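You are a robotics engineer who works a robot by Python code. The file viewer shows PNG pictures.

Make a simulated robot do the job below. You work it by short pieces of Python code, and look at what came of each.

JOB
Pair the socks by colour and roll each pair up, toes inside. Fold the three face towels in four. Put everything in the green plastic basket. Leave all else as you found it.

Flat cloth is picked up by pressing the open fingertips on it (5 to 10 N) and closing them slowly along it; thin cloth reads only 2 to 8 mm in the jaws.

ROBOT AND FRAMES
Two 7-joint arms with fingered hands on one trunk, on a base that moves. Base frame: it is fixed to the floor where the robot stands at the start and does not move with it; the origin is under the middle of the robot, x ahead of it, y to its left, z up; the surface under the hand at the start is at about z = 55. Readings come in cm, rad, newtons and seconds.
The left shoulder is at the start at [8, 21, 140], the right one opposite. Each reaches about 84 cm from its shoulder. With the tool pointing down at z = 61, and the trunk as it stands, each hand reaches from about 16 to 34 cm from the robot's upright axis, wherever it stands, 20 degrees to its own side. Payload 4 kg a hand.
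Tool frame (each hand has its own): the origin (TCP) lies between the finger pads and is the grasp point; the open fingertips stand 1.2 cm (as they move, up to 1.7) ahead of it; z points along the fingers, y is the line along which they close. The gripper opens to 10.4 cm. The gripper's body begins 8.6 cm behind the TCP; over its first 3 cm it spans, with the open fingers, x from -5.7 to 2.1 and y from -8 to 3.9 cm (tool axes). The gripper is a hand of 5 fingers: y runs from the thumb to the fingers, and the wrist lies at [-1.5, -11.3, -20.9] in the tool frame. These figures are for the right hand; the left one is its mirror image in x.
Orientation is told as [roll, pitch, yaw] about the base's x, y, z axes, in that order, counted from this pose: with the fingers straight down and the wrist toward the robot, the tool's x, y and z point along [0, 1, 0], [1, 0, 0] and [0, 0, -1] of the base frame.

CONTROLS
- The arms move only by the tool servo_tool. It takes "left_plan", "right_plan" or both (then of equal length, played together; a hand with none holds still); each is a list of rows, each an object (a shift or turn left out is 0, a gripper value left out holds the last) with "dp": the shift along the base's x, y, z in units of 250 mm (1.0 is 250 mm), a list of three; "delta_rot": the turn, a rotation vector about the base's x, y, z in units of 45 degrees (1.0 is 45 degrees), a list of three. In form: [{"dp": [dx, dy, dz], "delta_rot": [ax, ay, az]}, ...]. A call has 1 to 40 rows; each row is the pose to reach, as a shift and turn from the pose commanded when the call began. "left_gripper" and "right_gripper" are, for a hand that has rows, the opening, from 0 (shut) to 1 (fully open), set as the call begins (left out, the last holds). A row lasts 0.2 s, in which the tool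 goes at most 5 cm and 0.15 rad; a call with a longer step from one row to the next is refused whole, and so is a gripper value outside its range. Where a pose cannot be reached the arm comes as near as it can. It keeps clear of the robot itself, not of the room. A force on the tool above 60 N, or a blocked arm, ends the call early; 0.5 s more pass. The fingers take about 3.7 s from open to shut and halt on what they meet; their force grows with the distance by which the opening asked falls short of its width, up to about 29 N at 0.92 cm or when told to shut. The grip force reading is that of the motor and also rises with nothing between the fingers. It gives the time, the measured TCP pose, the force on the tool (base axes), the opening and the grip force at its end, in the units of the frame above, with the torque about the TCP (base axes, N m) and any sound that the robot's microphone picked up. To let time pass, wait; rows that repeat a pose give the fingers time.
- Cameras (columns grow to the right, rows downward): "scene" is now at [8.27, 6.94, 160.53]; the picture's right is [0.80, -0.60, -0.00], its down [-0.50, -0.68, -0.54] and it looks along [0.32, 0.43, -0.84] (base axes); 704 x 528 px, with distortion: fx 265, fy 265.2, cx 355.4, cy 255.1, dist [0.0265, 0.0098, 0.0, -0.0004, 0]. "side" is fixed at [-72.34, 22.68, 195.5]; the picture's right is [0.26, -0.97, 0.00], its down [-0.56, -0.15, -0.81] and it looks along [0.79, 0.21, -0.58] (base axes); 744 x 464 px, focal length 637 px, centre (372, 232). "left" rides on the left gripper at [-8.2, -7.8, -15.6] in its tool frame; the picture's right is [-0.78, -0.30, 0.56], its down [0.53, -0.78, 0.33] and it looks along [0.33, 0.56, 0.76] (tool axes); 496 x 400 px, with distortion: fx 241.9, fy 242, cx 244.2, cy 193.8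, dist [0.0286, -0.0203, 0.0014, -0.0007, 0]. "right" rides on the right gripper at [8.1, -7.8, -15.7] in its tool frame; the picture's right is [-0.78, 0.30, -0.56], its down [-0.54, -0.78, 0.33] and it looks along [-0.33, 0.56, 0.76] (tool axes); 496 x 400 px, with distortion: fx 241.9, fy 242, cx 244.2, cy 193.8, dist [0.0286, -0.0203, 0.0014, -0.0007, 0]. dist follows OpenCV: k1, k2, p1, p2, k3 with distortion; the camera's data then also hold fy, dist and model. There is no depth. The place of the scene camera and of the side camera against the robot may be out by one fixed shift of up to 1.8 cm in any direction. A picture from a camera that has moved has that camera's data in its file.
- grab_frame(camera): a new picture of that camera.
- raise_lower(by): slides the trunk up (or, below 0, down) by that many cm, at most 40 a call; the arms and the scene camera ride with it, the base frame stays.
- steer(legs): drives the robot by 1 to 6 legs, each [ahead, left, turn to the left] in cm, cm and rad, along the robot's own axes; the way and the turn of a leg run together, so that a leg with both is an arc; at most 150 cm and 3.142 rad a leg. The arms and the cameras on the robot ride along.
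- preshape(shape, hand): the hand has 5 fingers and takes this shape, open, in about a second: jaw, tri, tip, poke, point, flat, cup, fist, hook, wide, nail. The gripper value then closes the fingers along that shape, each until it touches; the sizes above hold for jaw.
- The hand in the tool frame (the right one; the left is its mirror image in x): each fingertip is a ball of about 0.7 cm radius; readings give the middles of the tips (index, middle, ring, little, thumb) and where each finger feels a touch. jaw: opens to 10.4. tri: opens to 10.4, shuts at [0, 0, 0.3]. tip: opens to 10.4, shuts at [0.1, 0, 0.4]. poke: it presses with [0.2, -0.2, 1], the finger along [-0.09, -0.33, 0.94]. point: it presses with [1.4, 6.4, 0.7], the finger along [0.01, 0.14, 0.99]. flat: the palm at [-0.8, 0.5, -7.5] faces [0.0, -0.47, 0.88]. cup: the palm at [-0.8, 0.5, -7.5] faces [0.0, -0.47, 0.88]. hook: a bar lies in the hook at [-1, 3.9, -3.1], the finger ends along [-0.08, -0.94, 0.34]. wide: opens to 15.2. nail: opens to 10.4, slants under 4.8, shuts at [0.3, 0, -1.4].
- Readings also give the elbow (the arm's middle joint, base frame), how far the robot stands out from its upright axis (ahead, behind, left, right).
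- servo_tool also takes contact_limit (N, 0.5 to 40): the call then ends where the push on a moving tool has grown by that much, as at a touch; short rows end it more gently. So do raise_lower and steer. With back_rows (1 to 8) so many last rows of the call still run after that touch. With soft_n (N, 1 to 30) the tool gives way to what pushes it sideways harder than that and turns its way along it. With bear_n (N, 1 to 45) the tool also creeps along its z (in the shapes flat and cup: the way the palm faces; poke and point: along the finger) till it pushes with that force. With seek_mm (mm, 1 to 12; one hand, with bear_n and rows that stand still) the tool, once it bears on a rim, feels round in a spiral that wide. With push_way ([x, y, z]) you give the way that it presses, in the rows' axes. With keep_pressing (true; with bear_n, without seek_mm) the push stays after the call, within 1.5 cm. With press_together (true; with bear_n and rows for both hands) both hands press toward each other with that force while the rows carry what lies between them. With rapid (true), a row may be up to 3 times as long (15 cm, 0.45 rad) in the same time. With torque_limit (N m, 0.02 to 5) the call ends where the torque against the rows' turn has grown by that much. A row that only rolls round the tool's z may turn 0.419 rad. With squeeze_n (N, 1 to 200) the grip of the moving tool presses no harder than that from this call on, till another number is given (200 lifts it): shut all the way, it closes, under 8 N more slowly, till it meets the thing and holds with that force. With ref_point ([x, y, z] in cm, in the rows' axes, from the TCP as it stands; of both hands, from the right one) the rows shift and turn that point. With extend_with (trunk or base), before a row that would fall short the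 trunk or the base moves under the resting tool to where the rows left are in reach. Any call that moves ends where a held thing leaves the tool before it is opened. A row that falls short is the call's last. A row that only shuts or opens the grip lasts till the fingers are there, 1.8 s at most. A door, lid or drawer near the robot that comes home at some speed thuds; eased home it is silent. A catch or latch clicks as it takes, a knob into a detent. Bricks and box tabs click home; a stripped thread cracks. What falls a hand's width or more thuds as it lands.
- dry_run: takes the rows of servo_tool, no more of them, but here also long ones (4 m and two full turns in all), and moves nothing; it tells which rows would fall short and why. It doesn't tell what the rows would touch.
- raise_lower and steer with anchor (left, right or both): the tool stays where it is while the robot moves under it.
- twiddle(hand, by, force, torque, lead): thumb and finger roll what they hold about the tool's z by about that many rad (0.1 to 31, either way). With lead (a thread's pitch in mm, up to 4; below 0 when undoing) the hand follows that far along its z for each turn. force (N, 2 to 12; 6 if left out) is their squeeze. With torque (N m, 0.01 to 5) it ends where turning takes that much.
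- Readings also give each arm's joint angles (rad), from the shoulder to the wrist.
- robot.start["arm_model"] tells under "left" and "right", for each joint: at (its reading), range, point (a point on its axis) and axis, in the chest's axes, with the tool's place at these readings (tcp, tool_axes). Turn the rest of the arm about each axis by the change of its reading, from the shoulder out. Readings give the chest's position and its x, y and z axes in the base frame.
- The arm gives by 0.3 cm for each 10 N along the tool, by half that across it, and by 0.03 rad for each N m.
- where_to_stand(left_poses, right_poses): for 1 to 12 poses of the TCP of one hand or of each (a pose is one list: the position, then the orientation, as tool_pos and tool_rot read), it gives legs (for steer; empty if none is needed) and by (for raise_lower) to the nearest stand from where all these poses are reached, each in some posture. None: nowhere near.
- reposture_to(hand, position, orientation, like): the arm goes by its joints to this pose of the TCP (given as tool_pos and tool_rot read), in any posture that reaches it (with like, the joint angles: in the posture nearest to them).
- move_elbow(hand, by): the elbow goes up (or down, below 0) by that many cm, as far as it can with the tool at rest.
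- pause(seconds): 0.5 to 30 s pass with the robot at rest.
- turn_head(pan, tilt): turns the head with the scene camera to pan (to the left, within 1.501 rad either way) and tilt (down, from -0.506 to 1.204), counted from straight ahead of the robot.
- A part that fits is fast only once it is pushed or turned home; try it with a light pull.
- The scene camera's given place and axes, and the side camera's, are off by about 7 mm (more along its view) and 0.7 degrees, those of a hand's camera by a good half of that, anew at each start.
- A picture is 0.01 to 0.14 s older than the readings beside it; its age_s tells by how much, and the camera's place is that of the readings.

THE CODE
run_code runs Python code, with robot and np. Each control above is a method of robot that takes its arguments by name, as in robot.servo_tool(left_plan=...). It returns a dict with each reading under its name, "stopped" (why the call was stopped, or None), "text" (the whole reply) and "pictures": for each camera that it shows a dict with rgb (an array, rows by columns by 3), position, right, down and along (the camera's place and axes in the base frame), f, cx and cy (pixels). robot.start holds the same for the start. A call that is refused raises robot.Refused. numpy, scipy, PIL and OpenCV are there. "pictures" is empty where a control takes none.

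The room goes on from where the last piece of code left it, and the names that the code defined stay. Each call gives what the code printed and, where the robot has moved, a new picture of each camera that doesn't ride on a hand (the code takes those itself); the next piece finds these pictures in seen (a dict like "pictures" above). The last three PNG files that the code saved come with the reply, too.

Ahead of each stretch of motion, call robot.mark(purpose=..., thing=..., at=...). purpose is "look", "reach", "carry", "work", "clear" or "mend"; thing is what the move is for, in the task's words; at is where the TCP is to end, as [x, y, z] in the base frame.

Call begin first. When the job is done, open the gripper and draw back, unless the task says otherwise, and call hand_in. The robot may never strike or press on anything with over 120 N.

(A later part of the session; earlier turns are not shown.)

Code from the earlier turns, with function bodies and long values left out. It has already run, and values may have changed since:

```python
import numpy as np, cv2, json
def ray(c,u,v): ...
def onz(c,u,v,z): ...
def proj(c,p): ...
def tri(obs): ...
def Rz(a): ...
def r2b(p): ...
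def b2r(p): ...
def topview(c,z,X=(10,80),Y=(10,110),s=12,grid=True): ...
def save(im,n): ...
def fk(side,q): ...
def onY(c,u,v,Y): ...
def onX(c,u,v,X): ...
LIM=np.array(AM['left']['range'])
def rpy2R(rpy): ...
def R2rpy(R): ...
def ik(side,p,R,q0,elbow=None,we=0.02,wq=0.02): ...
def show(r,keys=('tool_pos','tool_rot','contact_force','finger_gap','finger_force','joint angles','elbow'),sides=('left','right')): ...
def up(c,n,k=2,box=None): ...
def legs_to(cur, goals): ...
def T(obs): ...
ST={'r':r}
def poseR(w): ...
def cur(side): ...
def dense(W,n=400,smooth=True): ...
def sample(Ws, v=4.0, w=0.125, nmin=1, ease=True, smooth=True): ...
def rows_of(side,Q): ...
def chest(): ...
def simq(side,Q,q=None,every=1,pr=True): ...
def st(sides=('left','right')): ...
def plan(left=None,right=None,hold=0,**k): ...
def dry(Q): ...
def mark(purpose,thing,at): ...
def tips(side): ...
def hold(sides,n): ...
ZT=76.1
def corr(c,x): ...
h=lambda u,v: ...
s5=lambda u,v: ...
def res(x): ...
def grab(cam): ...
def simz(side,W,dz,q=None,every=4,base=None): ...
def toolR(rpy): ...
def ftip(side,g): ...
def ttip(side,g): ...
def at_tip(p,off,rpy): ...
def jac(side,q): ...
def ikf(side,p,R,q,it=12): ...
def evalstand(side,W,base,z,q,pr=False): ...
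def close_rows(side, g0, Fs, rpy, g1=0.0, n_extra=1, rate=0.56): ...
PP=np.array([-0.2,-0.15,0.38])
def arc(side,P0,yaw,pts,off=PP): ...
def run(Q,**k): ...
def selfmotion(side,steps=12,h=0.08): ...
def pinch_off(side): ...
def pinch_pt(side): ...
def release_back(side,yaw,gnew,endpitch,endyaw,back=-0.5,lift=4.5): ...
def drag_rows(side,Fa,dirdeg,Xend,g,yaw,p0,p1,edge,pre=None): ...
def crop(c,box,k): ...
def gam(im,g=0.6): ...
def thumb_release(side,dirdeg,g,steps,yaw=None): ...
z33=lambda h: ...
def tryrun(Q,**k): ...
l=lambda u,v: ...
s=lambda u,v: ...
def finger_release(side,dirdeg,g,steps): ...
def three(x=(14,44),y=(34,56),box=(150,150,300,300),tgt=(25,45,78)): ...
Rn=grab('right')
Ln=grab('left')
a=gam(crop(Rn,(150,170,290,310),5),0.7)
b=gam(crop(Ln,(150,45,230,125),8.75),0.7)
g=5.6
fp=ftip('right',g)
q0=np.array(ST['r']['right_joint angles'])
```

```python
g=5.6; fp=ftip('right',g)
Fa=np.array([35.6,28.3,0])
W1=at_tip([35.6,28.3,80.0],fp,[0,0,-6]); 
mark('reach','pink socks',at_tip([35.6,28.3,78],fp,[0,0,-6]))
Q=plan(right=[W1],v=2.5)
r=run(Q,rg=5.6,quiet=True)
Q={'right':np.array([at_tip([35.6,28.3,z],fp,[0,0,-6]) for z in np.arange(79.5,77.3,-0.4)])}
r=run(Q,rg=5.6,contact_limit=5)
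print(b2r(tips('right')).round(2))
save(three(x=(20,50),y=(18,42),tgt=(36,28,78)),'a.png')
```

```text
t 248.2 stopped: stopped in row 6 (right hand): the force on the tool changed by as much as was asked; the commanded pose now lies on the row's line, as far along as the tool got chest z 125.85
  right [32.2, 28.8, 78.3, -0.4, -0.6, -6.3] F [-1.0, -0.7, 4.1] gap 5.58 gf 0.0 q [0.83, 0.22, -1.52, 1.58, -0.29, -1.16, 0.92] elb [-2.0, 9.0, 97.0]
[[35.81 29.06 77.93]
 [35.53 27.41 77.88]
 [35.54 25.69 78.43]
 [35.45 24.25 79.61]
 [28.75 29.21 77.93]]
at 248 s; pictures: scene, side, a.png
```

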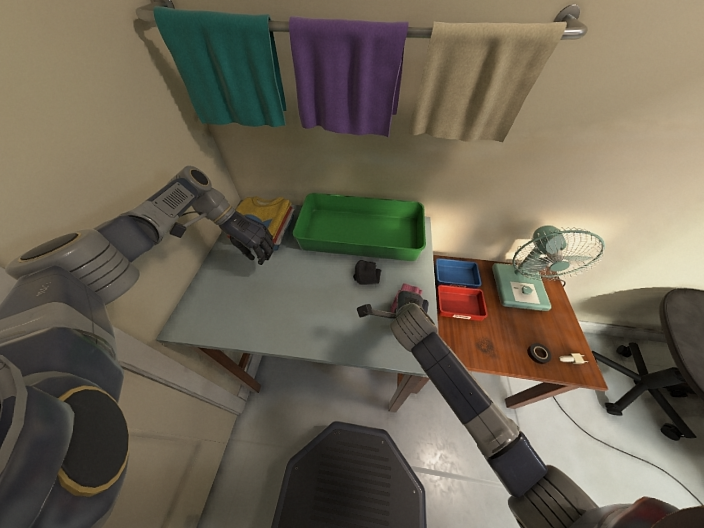

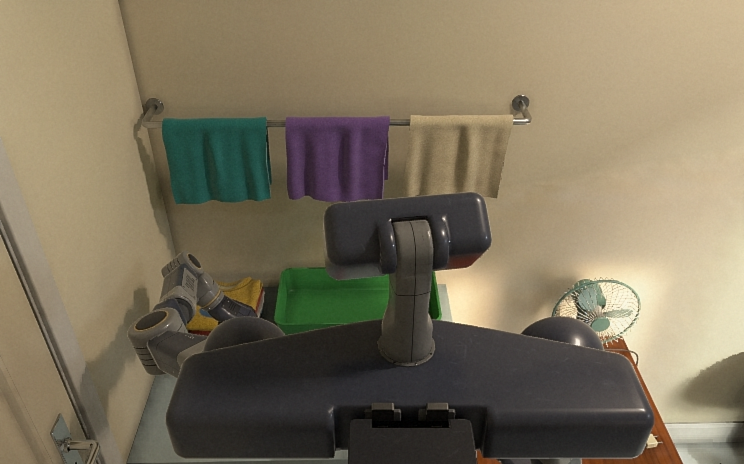

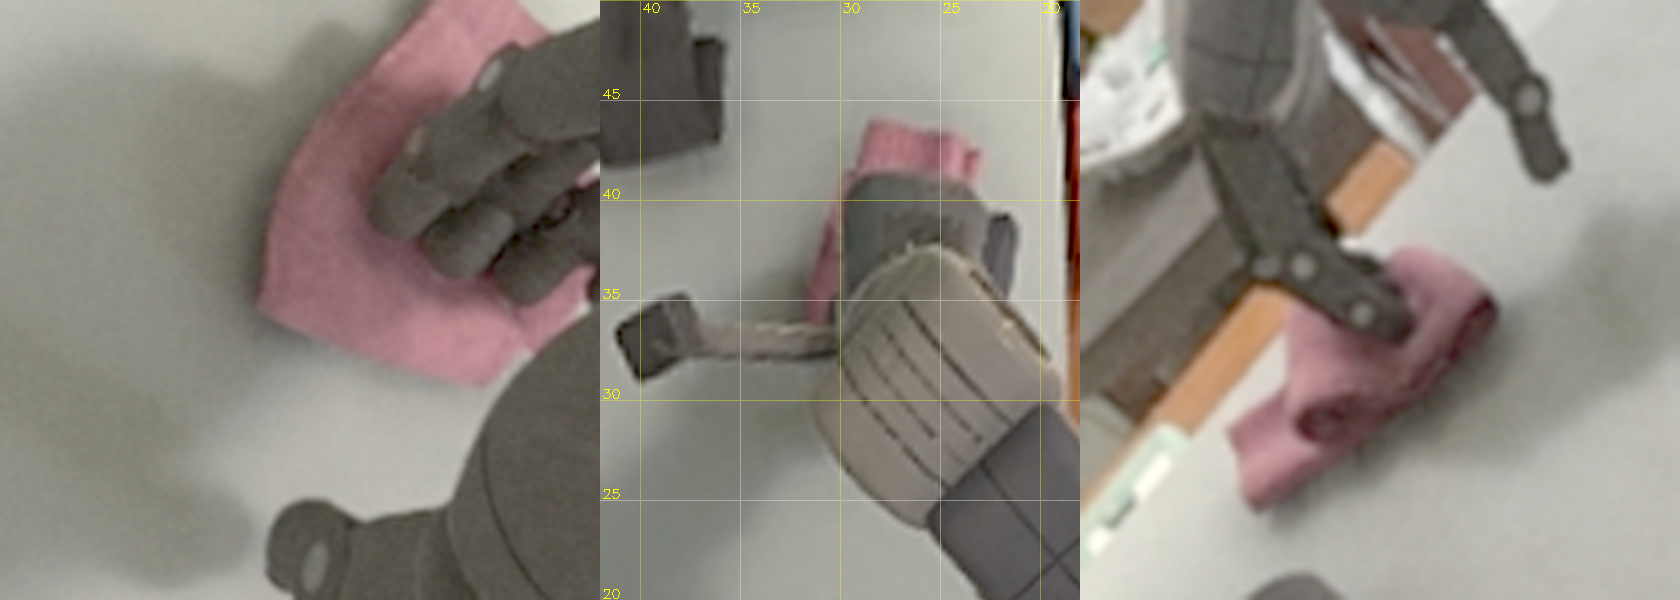

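```python
g=5.6; fp=ftip('right',g)
c=cur('right'); F0=c[:3]+toolR(c[3:])@fp; print(F0)
z=F0[2]-0.03
keys=[(F0[0],F0[1],0,-6),(30.5,33.5,-1,-1),(25.0,39.0,-3,4),(23.6,39.9,-11,5),(22.2,40.4,-22,5),(20.7,40.8,-34,5),(19.05,41,-46,5)]
W=[at_tip([x,y,z],fp,[0,p,yw]) for x,y,p,yw in keys[1:]]
Q=plan(right=W,v=2.0,w=0.11)
th=np.array([w[:3]+toolR(w[3:])@ttip('right',g) for w in Q['right']]); ff=np.array([w[:3]+toolR(w[3:])@fp for w in Q['right']])
print(np.hstack([th,ff]).round(2))
bad=(th[:,2]<ZT+0.8)&(th[:,0]>18.6-1.0); print(bad.any())
```

```text
[35.69894284 28.1896523  77.9467806 ]
[[28.01 29.83 77.99 35.01 28.9  77.94]
 [26.61 31.07 77.97 33.63 30.31 77.94]
 [25.21 32.31 77.95 32.25 31.72 77.93]
 [23.81 33.55 77.92 30.87 33.13 77.92]
 [22.43 34.79 77.89 29.49 34.54 77.91]
 [21.06 36.06 77.85 28.12 35.96 77.91]
 [19.68 37.32 77.8  26.75 37.38 77.91]
 [18.27 38.53 77.71 25.33 38.74 77.92]
 [17.06 39.3  77.15 24.08 39.64 77.92]
 [16.39 39.68 76.41 23.28 40.04 77.92]
 [15.83 39.96 75.69 22.53 40.3  77.92]
 [15.35 40.22 75.   21.78 40.53 77.92]
 [14.94 40.45 74.33 21.03 40.73 77.92]
 [14.56 40.63 73.71 20.23 40.88 77.92]
 [14.2  40.77 73.14 19.39 40.97 77.92]
 [14.06 40.81 72.92 19.05 41.   77.92]]
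False
at 248 s; pictures: none, as the robot has not moved
```

```python
mark('work','pink socks',W[-1])
r=tryrun(Q,rg=5.6)
print(b2r(tips('right')).round(2))
save(three(x=(10,40),y=(30,54),tgt=(21,41,78)),'a.png')
```

```text
t 251.9 stopped: None chest z 125.84
  right [16.1, 41.0, 75.5, 0.1, -45.4, 5.2] F [-0.5, -1.2, -0.5] gap 5.59 gf 0.1 q [0.43, 0.13, -2.26, 1.1, -1.28, -1.6, 2.14] elb [-1.0, 11.0, 96.0]
[[18.79 41.91 77.74]
 [18.98 40.22 77.67]
 [18.85 38.51 78.14]
 [18.21 37.   79.02]
 [13.89 40.83 72.78]]
at 252 s; pictures: scene, side, a.png
```

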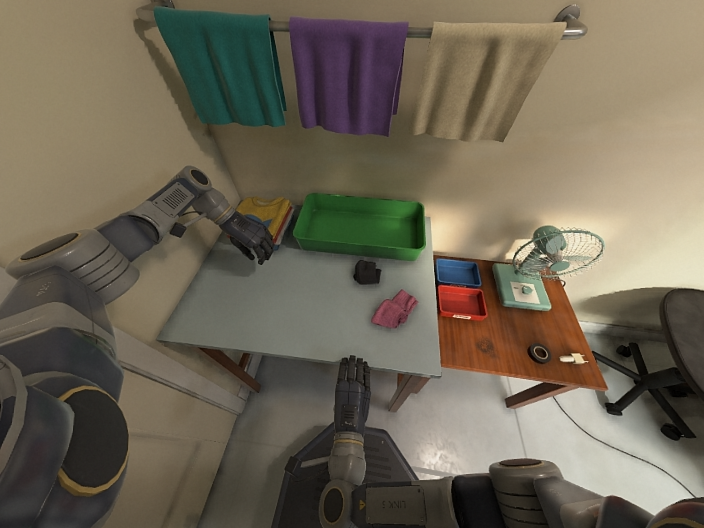

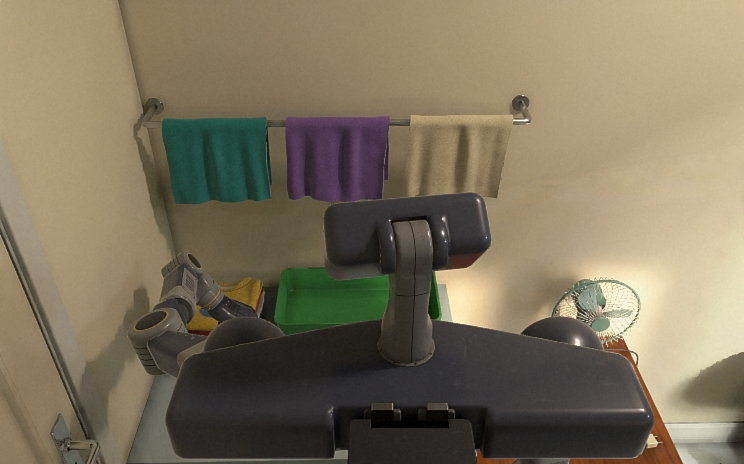

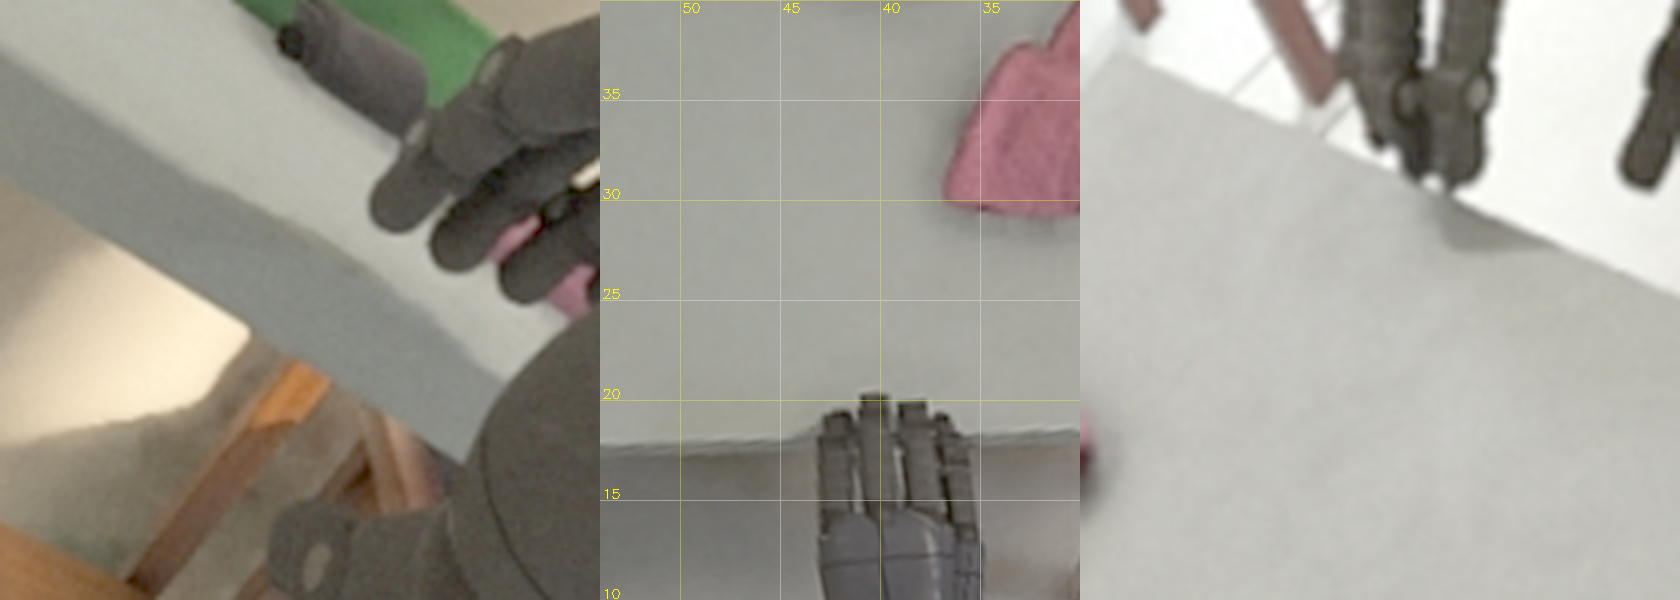

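```python
SCn=grab('scene'); Rn=grab('right'); Ln=grab('left')
a=gam(topview(SCn,77.3,X=(22,52),Y=(17,47),s=24),0.7)
pc=proj(Ln,r2b([35,30,77]))[0]; print(pc)
b=gam(crop(Ln,(int(pc[0]-45),int(pc[1]-45),int(pc[0]+45),int(pc[1]+45)),8),0.7)
save(np.hstack([a,b]),'a.png')
save(gam(crop(SCn,(360,275,430,345),10),0.7),'b.png')
```

```text
[207.21065815  76.52729239]
at 252 s; pictures: a.png, b.png
```

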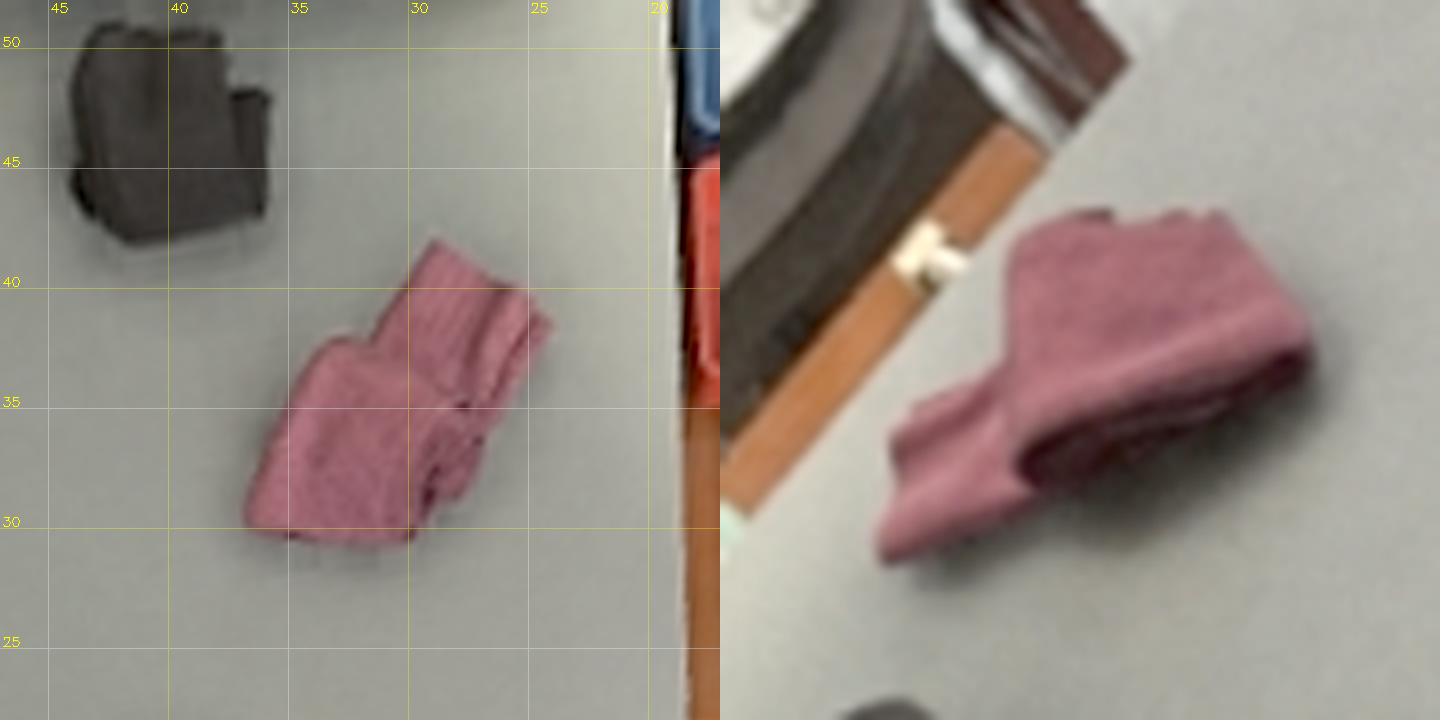

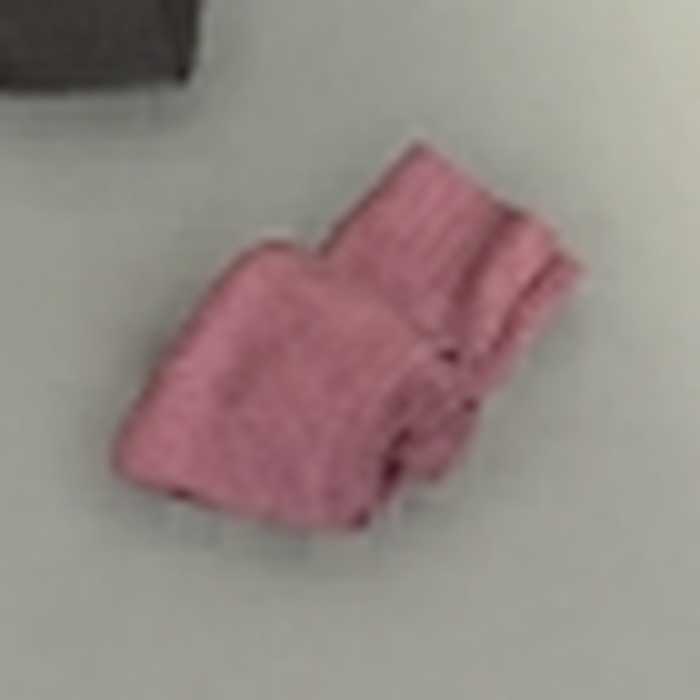

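```python
g=5.6; fp=ftip('right',g)
W=[at_tip([19.6,40.5,80.4],fp,[0,-26,3]),at_tip([23.5,38.2,81.5],fp,[0,-8,-2]),at_tip([30.5,34,81.4],fp,[0,0,-8]),at_tip([33.0,32.6,80.0],fp,[0,0,-9])]
mark('mend','pink socks',at_tip([33,32.6,78],fp,[0,0,-9]))
Q=plan(right=W,v=3.5,w=0.14)
th=np.array([w[:3]+toolR(w[3:])@ttip('right',g) for w in Q['right']]); print(((th[:,2]<ZT+1.0)&(th[:,0]>17.4)).any())
r=tryrun(Q,rg=5.6,quiet=True)
Q={'right':np.array([at_tip([33.0,32.6,z],fp,[0,0,-9]) for z in np.arange(79.5,77.0,-0.4)])}
r=run(Q,rg=5.6,contact_limit=7)
print(b2r(tips('right')).round(2))
save(three(x=(20,50),y=(20,44),tgt=(34,32,78)),'a.png')
```

```text
False
t 256.7 stopped: stopped in row 7 (right hand): the force on the tool changed by as much as was asked; the commanded pose now lies on the row's line, as far along as the tool got chest z 125.86
  right [29.7, 33.4, 78.2, 0.1, -0.4, -8.8] F [-1.8, -1.0, 4.7] gap 5.61 gf 0.0 q [0.57, 0.31, -1.54, 1.56, -0.3, -1.3, 1.21] elb [2.0, 8.0, 97.0]
[[33.26 33.53 77.83]
 [32.97 31.85 77.75]
 [32.68 30.16 78.21]
 [32.69 28.73 79.46]
 [26.21 33.98 77.85]]
at 257 s; pictures: scene, side, a.png
```

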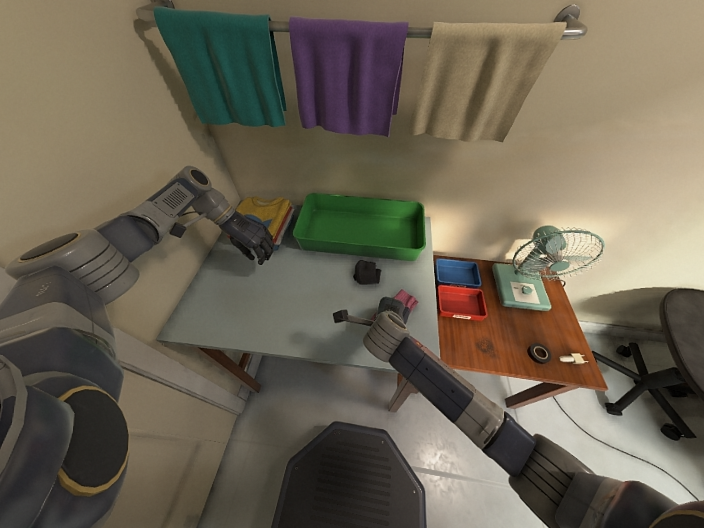

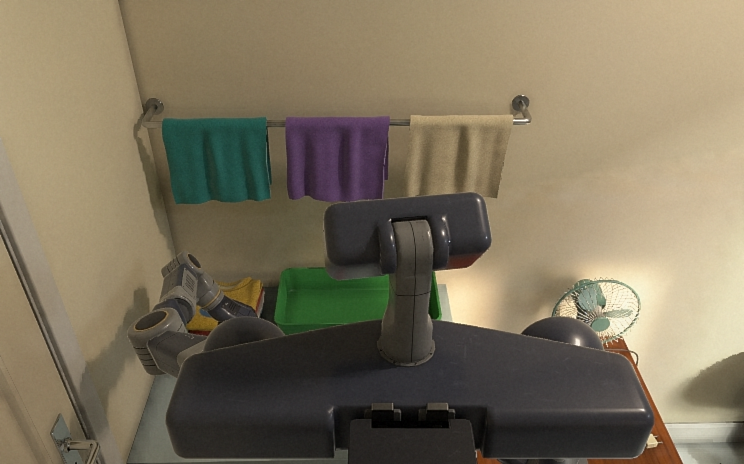

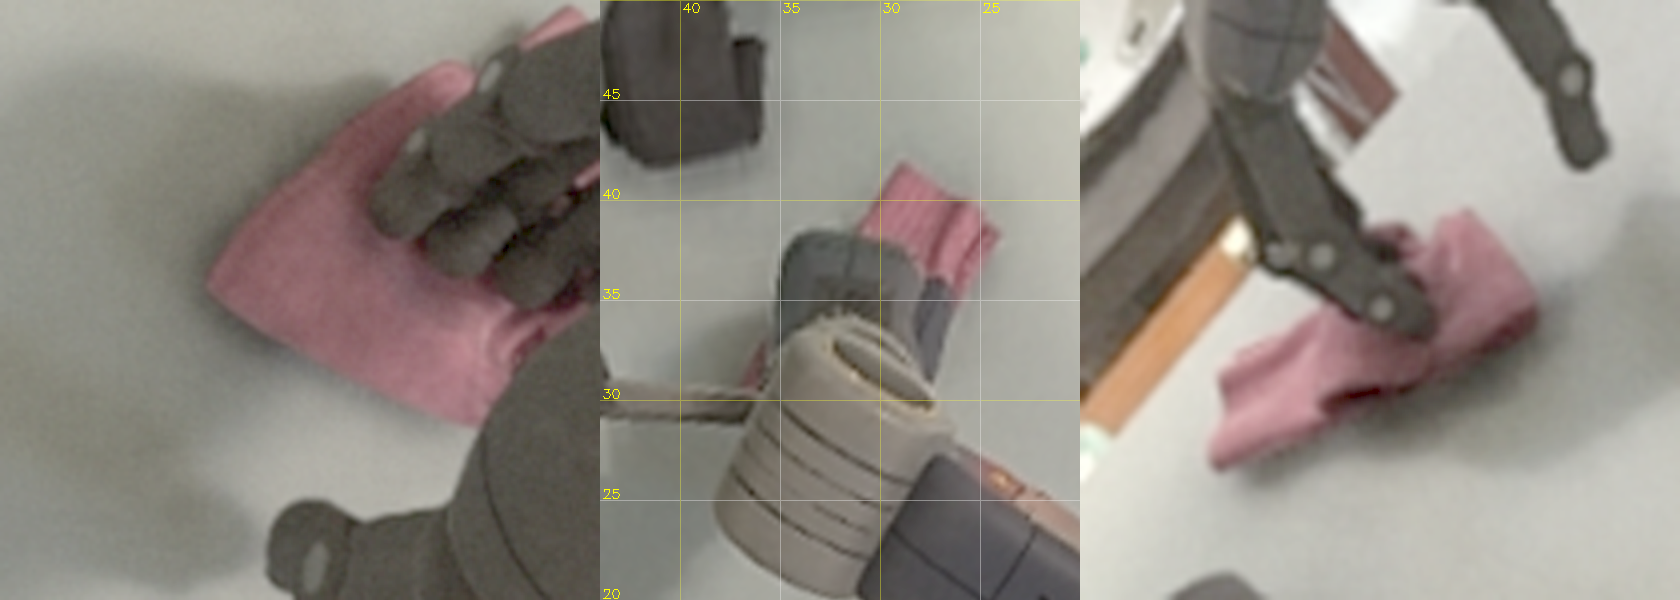

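```python
c=cur('right'); F0=c[:3]+toolR(c[3:])@fp; print(F0)
W=[at_tip([24.8,38.5,F0[2]],fp,[0,0,4])]
mark('work','pink socks',W[-1])
Q=plan(right=W,v=1.4,w=0.1)
r=tryrun(Q,rg=5.6,bear_n=8)
print(b2r(tips('right')).round(2))
save(three(x=(14,44),y=(26,50),tgt=(26,38,78)),'a.png')
```

```text
[33.11099416 32.66094213 77.83401094]
t 259.2 stopped: None chest z 125.86
  right [21.3, 38.5, 77.7, -0.0, -0.4, 3.7] F [1.9, -2.7, 7.2] gap 5.54 gf 0.1 q [0.77, 0.25, -1.96, 1.66, -0.38, -1.31, 1.23] elb [-0.0, 8.0, 97.0]
[[24.73 39.33 77.45]
 [24.87 37.68 77.45]
 [25.1  36.11 77.7 ]
 [25.3  34.57 78.97]
 [17.84 38.29 77.35]]
at 259 s; pictures: scene, side, a.png
```

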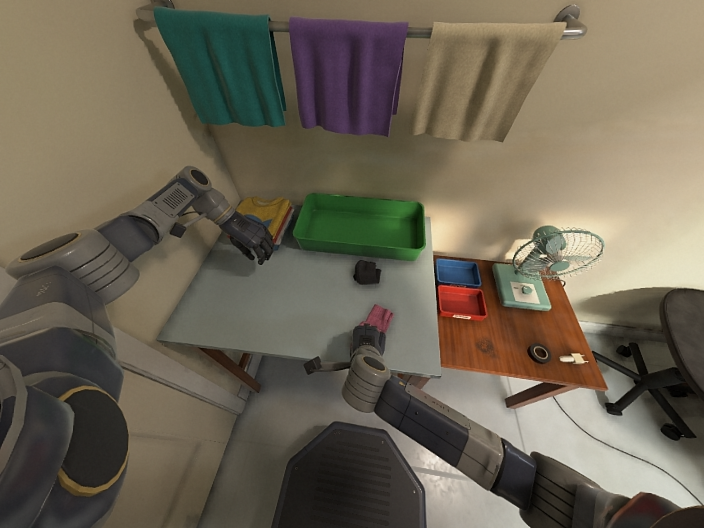

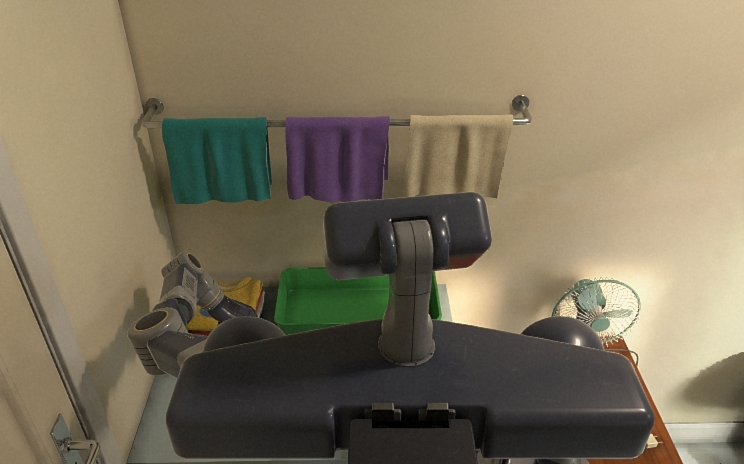

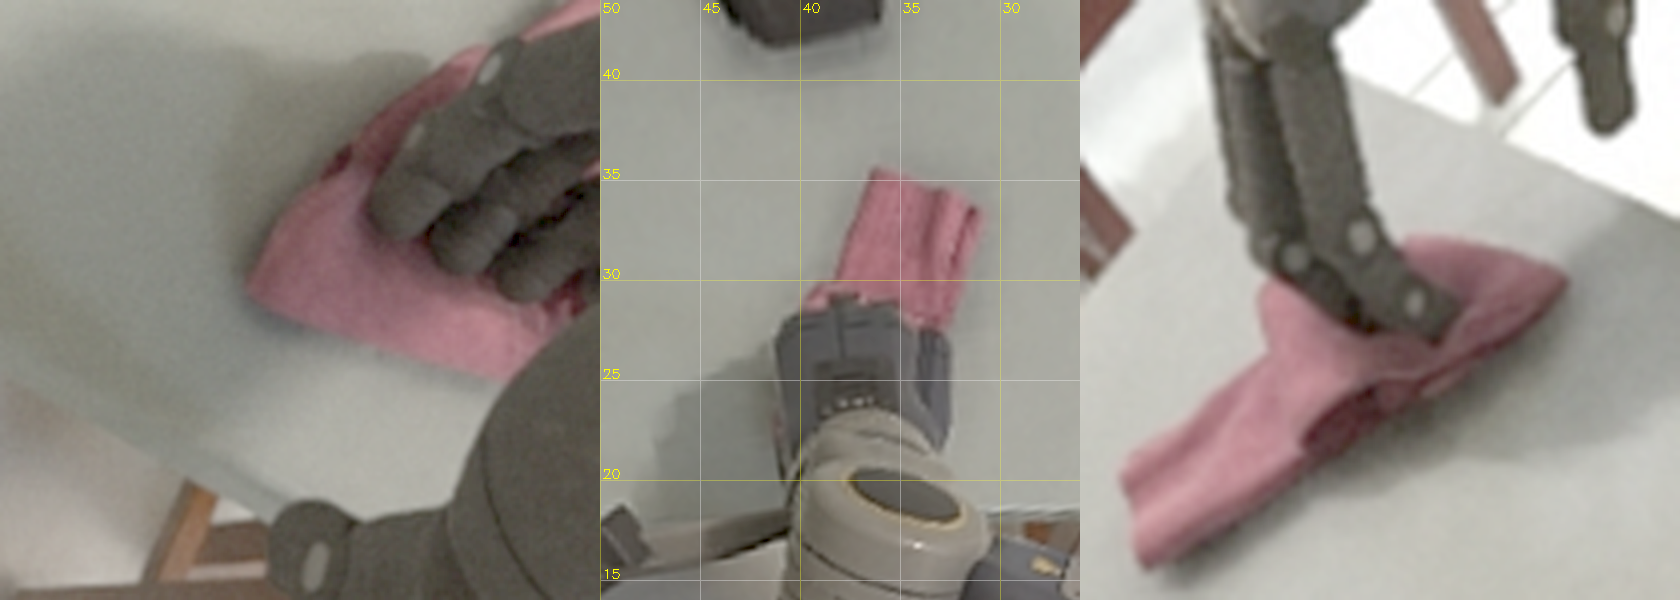

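```python
c=cur('right'); F0=c[:3]+toolR(c[3:])@fp; print(F0)
z=F0[2]-0.02
keys=[(23.6,38.9,-9,5),(22.2,39.3,-21,6),(20.7,39.7,-34,7),(19.0,40,-46,8)]
W=[at_tip([x,y,z],fp,[0,p,yw]) for x,y,p,yw in keys]
Q=plan(right=W,v=1.6,w=0.11)
th=np.array([w[:3]+toolR(w[3:])@ttip('right',g) for w in Q['right']]); print(th.round(1).tolist())
mark('work','pink socks',W[-1])
r=tryrun(Q,rg=5.6)
print(b2r(tips('right')).round(2))
save(three(x=(10,40),y=(28,52),tgt=(21,40,78)),'a.png')
```

```text
[24.85812973 38.4956849  77.33451009]
[[17.4, 38.4, 77.0], [16.6, 38.5, 76.3], [16.1, 38.7, 75.6], [15.6, 38.8, 74.9], [15.2, 39.0, 74.3], [14.9, 39.2, 73.7], [14.6, 39.3, 73.1], [14.2, 39.5, 72.5], [14.0, 39.6, 72.3]]
t 261.9 stopped: None chest z 125.92
  right [16.1, 39.8, 75.0, -0.4, -45.5, 8.3] F [0.6, -1.5, 3.7] gap 5.53 gf 0.1 q [0.38, 0.23, -2.37, 1.12, -1.17, -1.65, 2.19] elb [2.0, 11.0, 97.0]
[[18.63 40.85 77.29]
 [18.96 39.1  77.22]
 [18.97 37.57 77.54]
 [18.36 35.93 78.52]
 [13.88 39.51 72.25]]
at 262 s; pictures: scene, side, a.png
```

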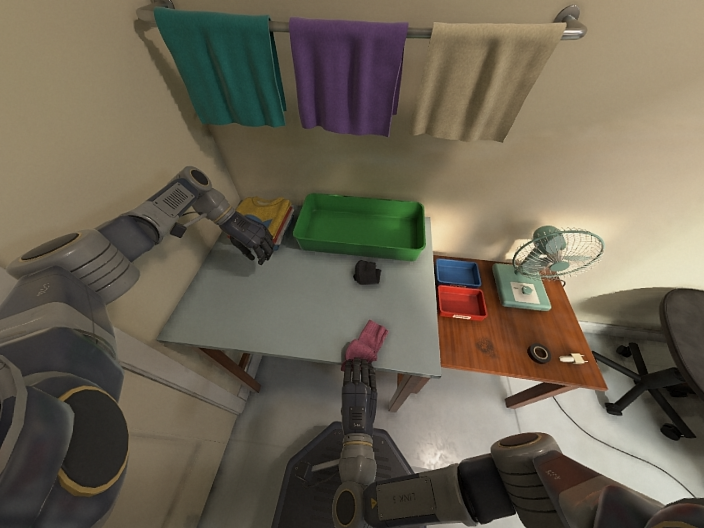

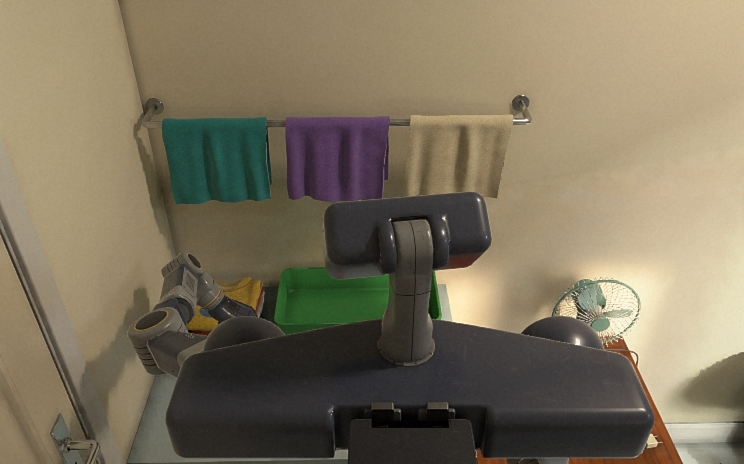

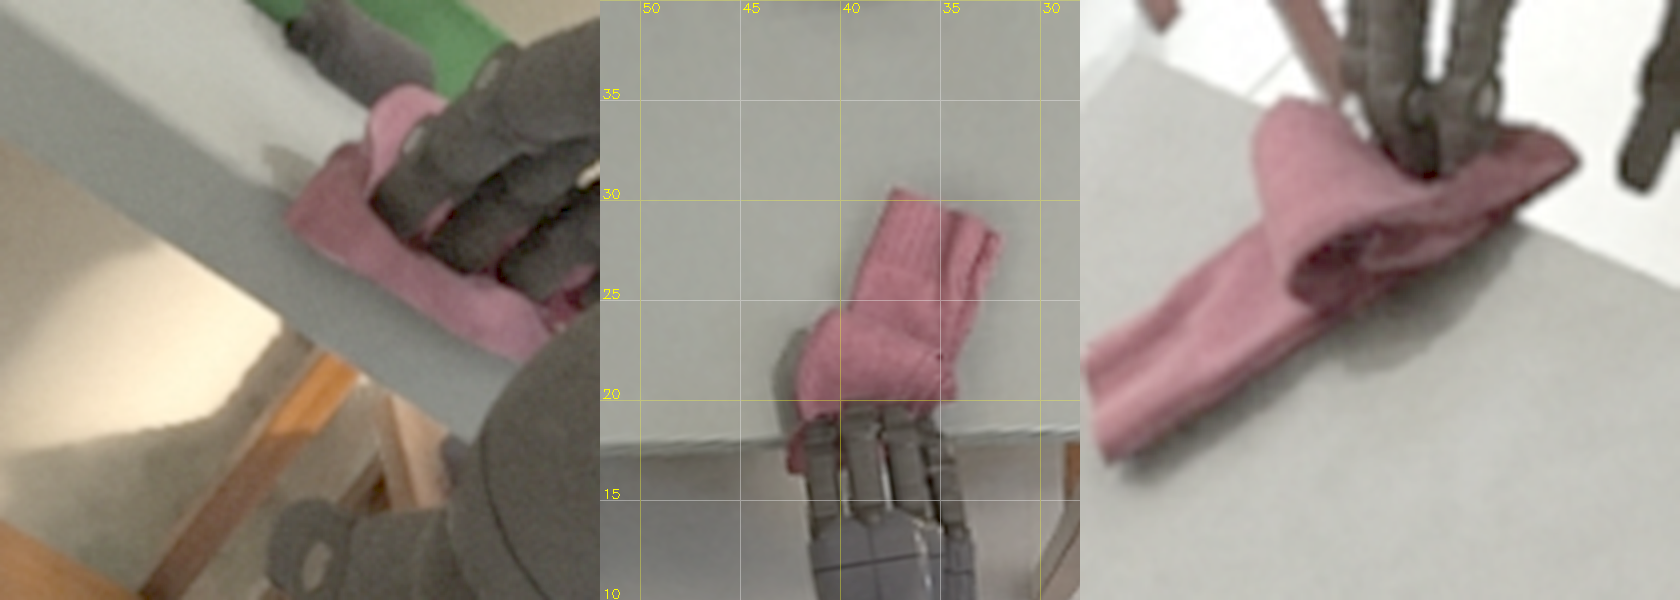

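```python
c=cur('right'); F0=c[:3]+toolR(c[3:])@fp; print(F0)
Q=close_rows('right',5.55,[F0,F0+[0,0,0.05],F0+[-0.05,0,0.15],F0+[-0.2,0,0.45]],[0,-46,8],g1=0.7,n_extra=2)
mark('work','pink socks',Q['right'][-1])
r=tryrun(Q,rg=0,squeeze_n=12)
print(b2r(tips('right')).round(2), pinch_pt('right'))
save(three(x=(10,40),y=(28,52),tgt=(21,40,78)),'a.png')
```

```text
[18.82558743 39.97592164 77.21288504]
t 264.9 stopped: None chest z 125.92
  right [17.6, 40.1, 77.1, 0.3, -46.0, 7.9] F [-0.6, -0.4, -0.7] gap 0.94 gf 9.9 q [0.38, 0.28, -2.36, 1.21, -1.15, -1.65, 2.14] elb [3.0, 10.0, 98.0]
[[18.14 40.97 77.05]
 [20.49 39.38 79.28]
 [18.3  37.38 77.18]
 [17.66 35.81 78.19]
 [17.17 40.08 75.96]] [18.24243114 40.12770209 77.06538956]
at 265 s; pictures: scene, side, a.png
```

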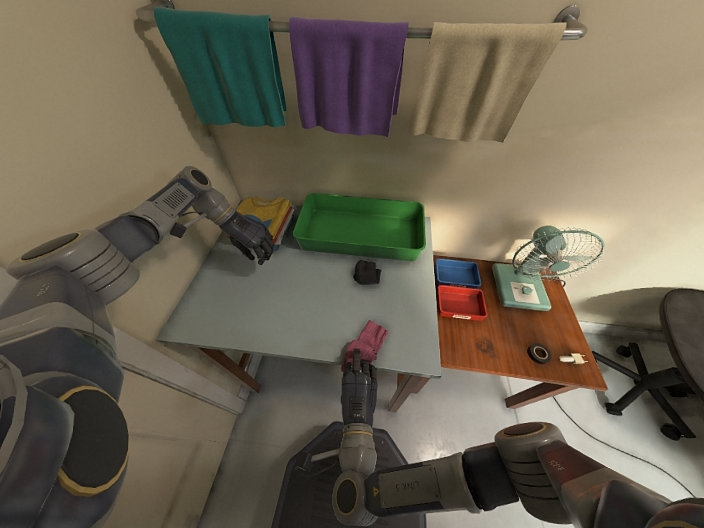

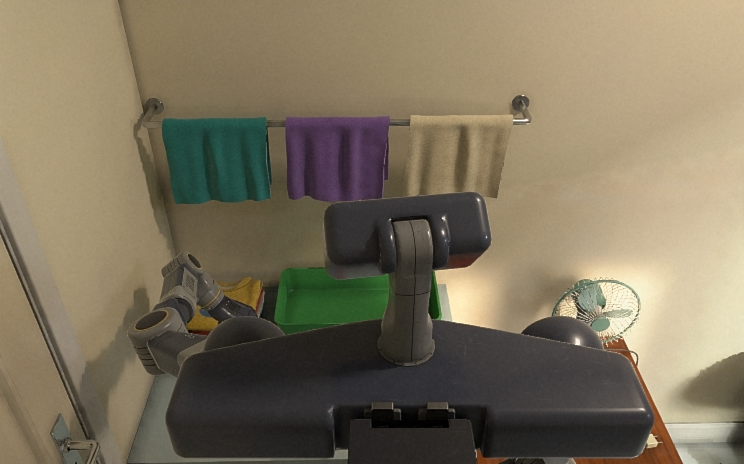

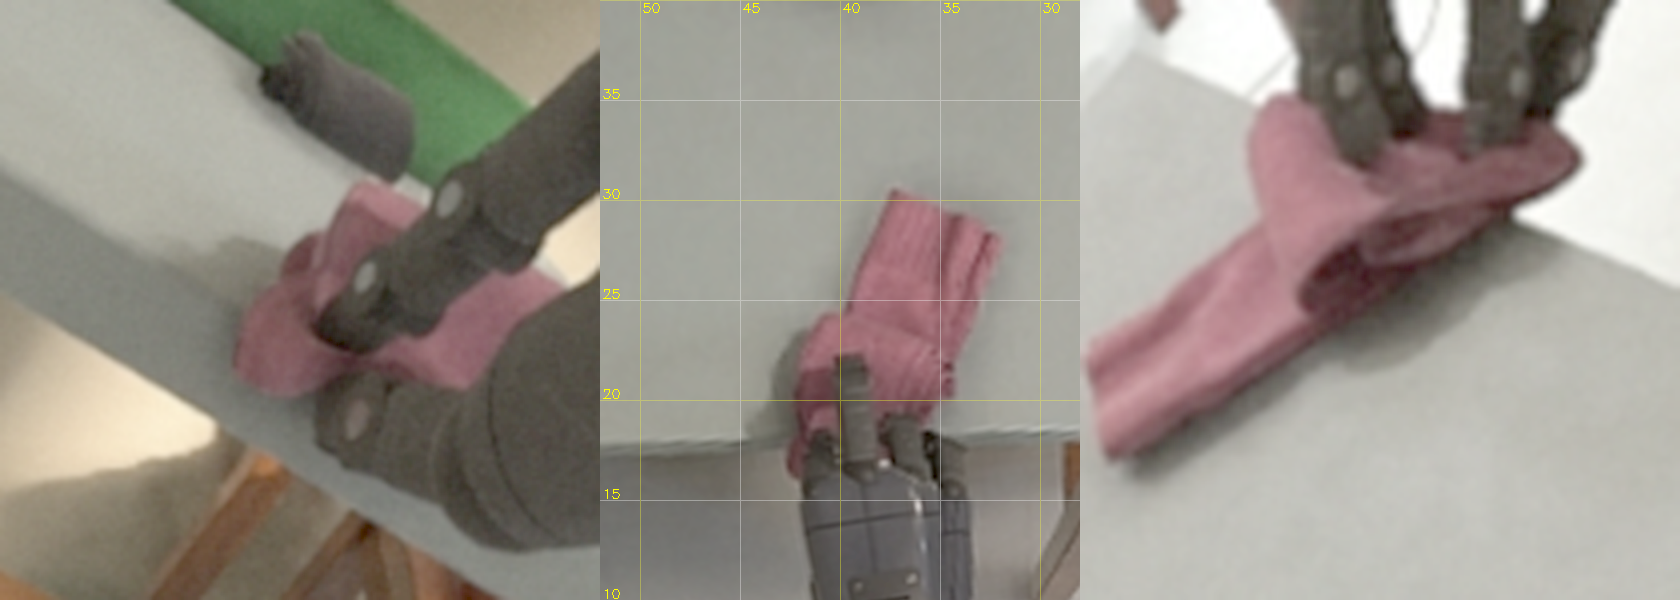

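```python
c=cur('right'); t=np.array(ST['r']['right_fingertips']); print(t)
P0=c[:3]+toolR(c[3:])@PP; print(P0)
W=arc('right',P0,-20,[(0.6,2.7,-33,4),(2.3,4.6,-12,-3),(4.6,5.3,8,-9)])
mark('work','pink socks',W[-1])
Q=plan(right=W,v=2,w=0.13)
r=tryrun(Q,rg=0,squeeze_n=12)
print(np.array(r['right_fingertips']))
save(three(x=(10,40),y=(28,52),tgt=(23,39,79)),'a.png')
```

```text
[[ 0.76  0.44  0.47]
 [-1.14  3.51  0.43]
 [-2.81  0.3   0.12]
 [-4.27  0.43 -1.2 ]
 [ 0.02 -1.1   0.44]]
[17.8082076  39.95098913 76.68746273]
t 267.5 stopped: None chest z 125.84
  right [22.3, 38.5, 81.7, -0.2, 8.0, -9.0] F [-1.2, 0.1, 0.0] gap 0.87 gf 12.2 q [0.23, 0.29, -1.34, 1.68, -0.2, -1.61, 1.26] elb [3.0, 11.0, 97.0]
[[ 0.7   0.48  0.48]
 [-1.09  2.93  0.32]
 [-2.78  1.03  0.03]
 [-4.34  1.3  -1.19]
 [-0.28 -0.63  0.21]]
at 268 s; pictures: scene, side, a.png
```

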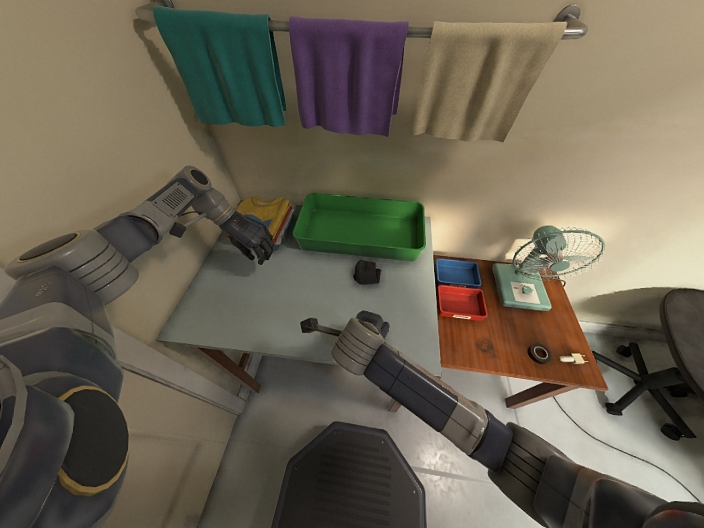

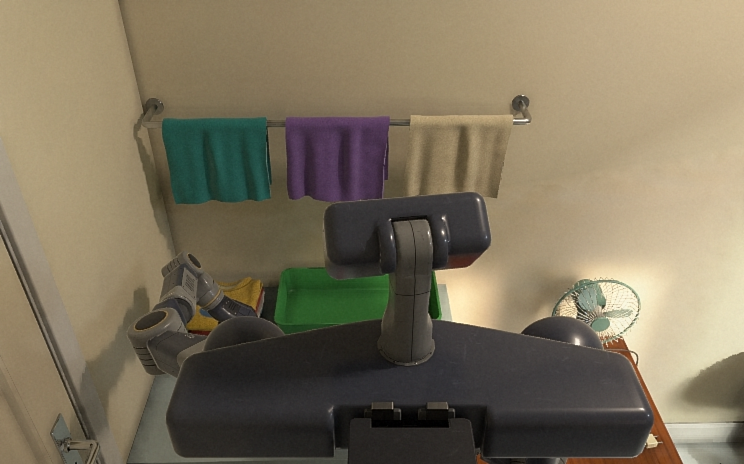

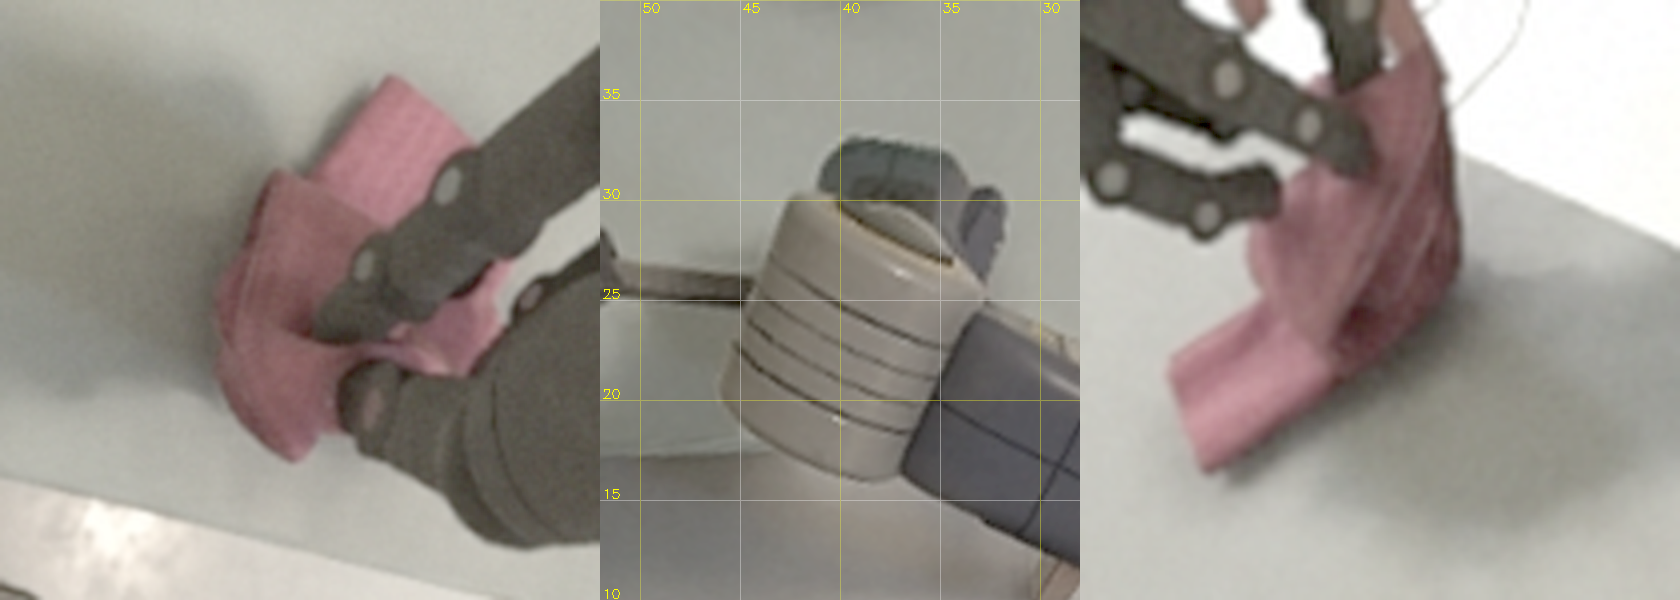

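```python
W=arc('right',P0,-20,[(7.2,4.9,27,-14),(9.4,3.5,43,-18)])
mark('work','pink socks',W[-1])
Q=plan(right=W,v=1.8,w=0.13)
r=tryrun(Q,rg=0,squeeze_n=12)
print(b2r(tips('right')).round(2))
save(three(x=(14,44),y=(26,50),tgt=(26,38,79)),'a.png')
```

```text
t 269.3 stopped: None chest z 125.85
  right [27.1, 36.8, 79.8, 0.4, 43.2, -18.0] F [-1.2, -0.4, 2.5] gap 0.85 gf 11.7 q [0.07, 0.6, -0.89, 1.2, 0.55, -1.64, 1.07] elb [11.0, 12.0, 100.0]
[[27.3  37.5  79.12]
 [28.42 35.16 77.63]
 [26.88 33.97 79.05]
 [27.37 32.16 79.75]
 [26.42 36.74 80.1 ]]
at 269 s; pictures: scene, side, a.png
```

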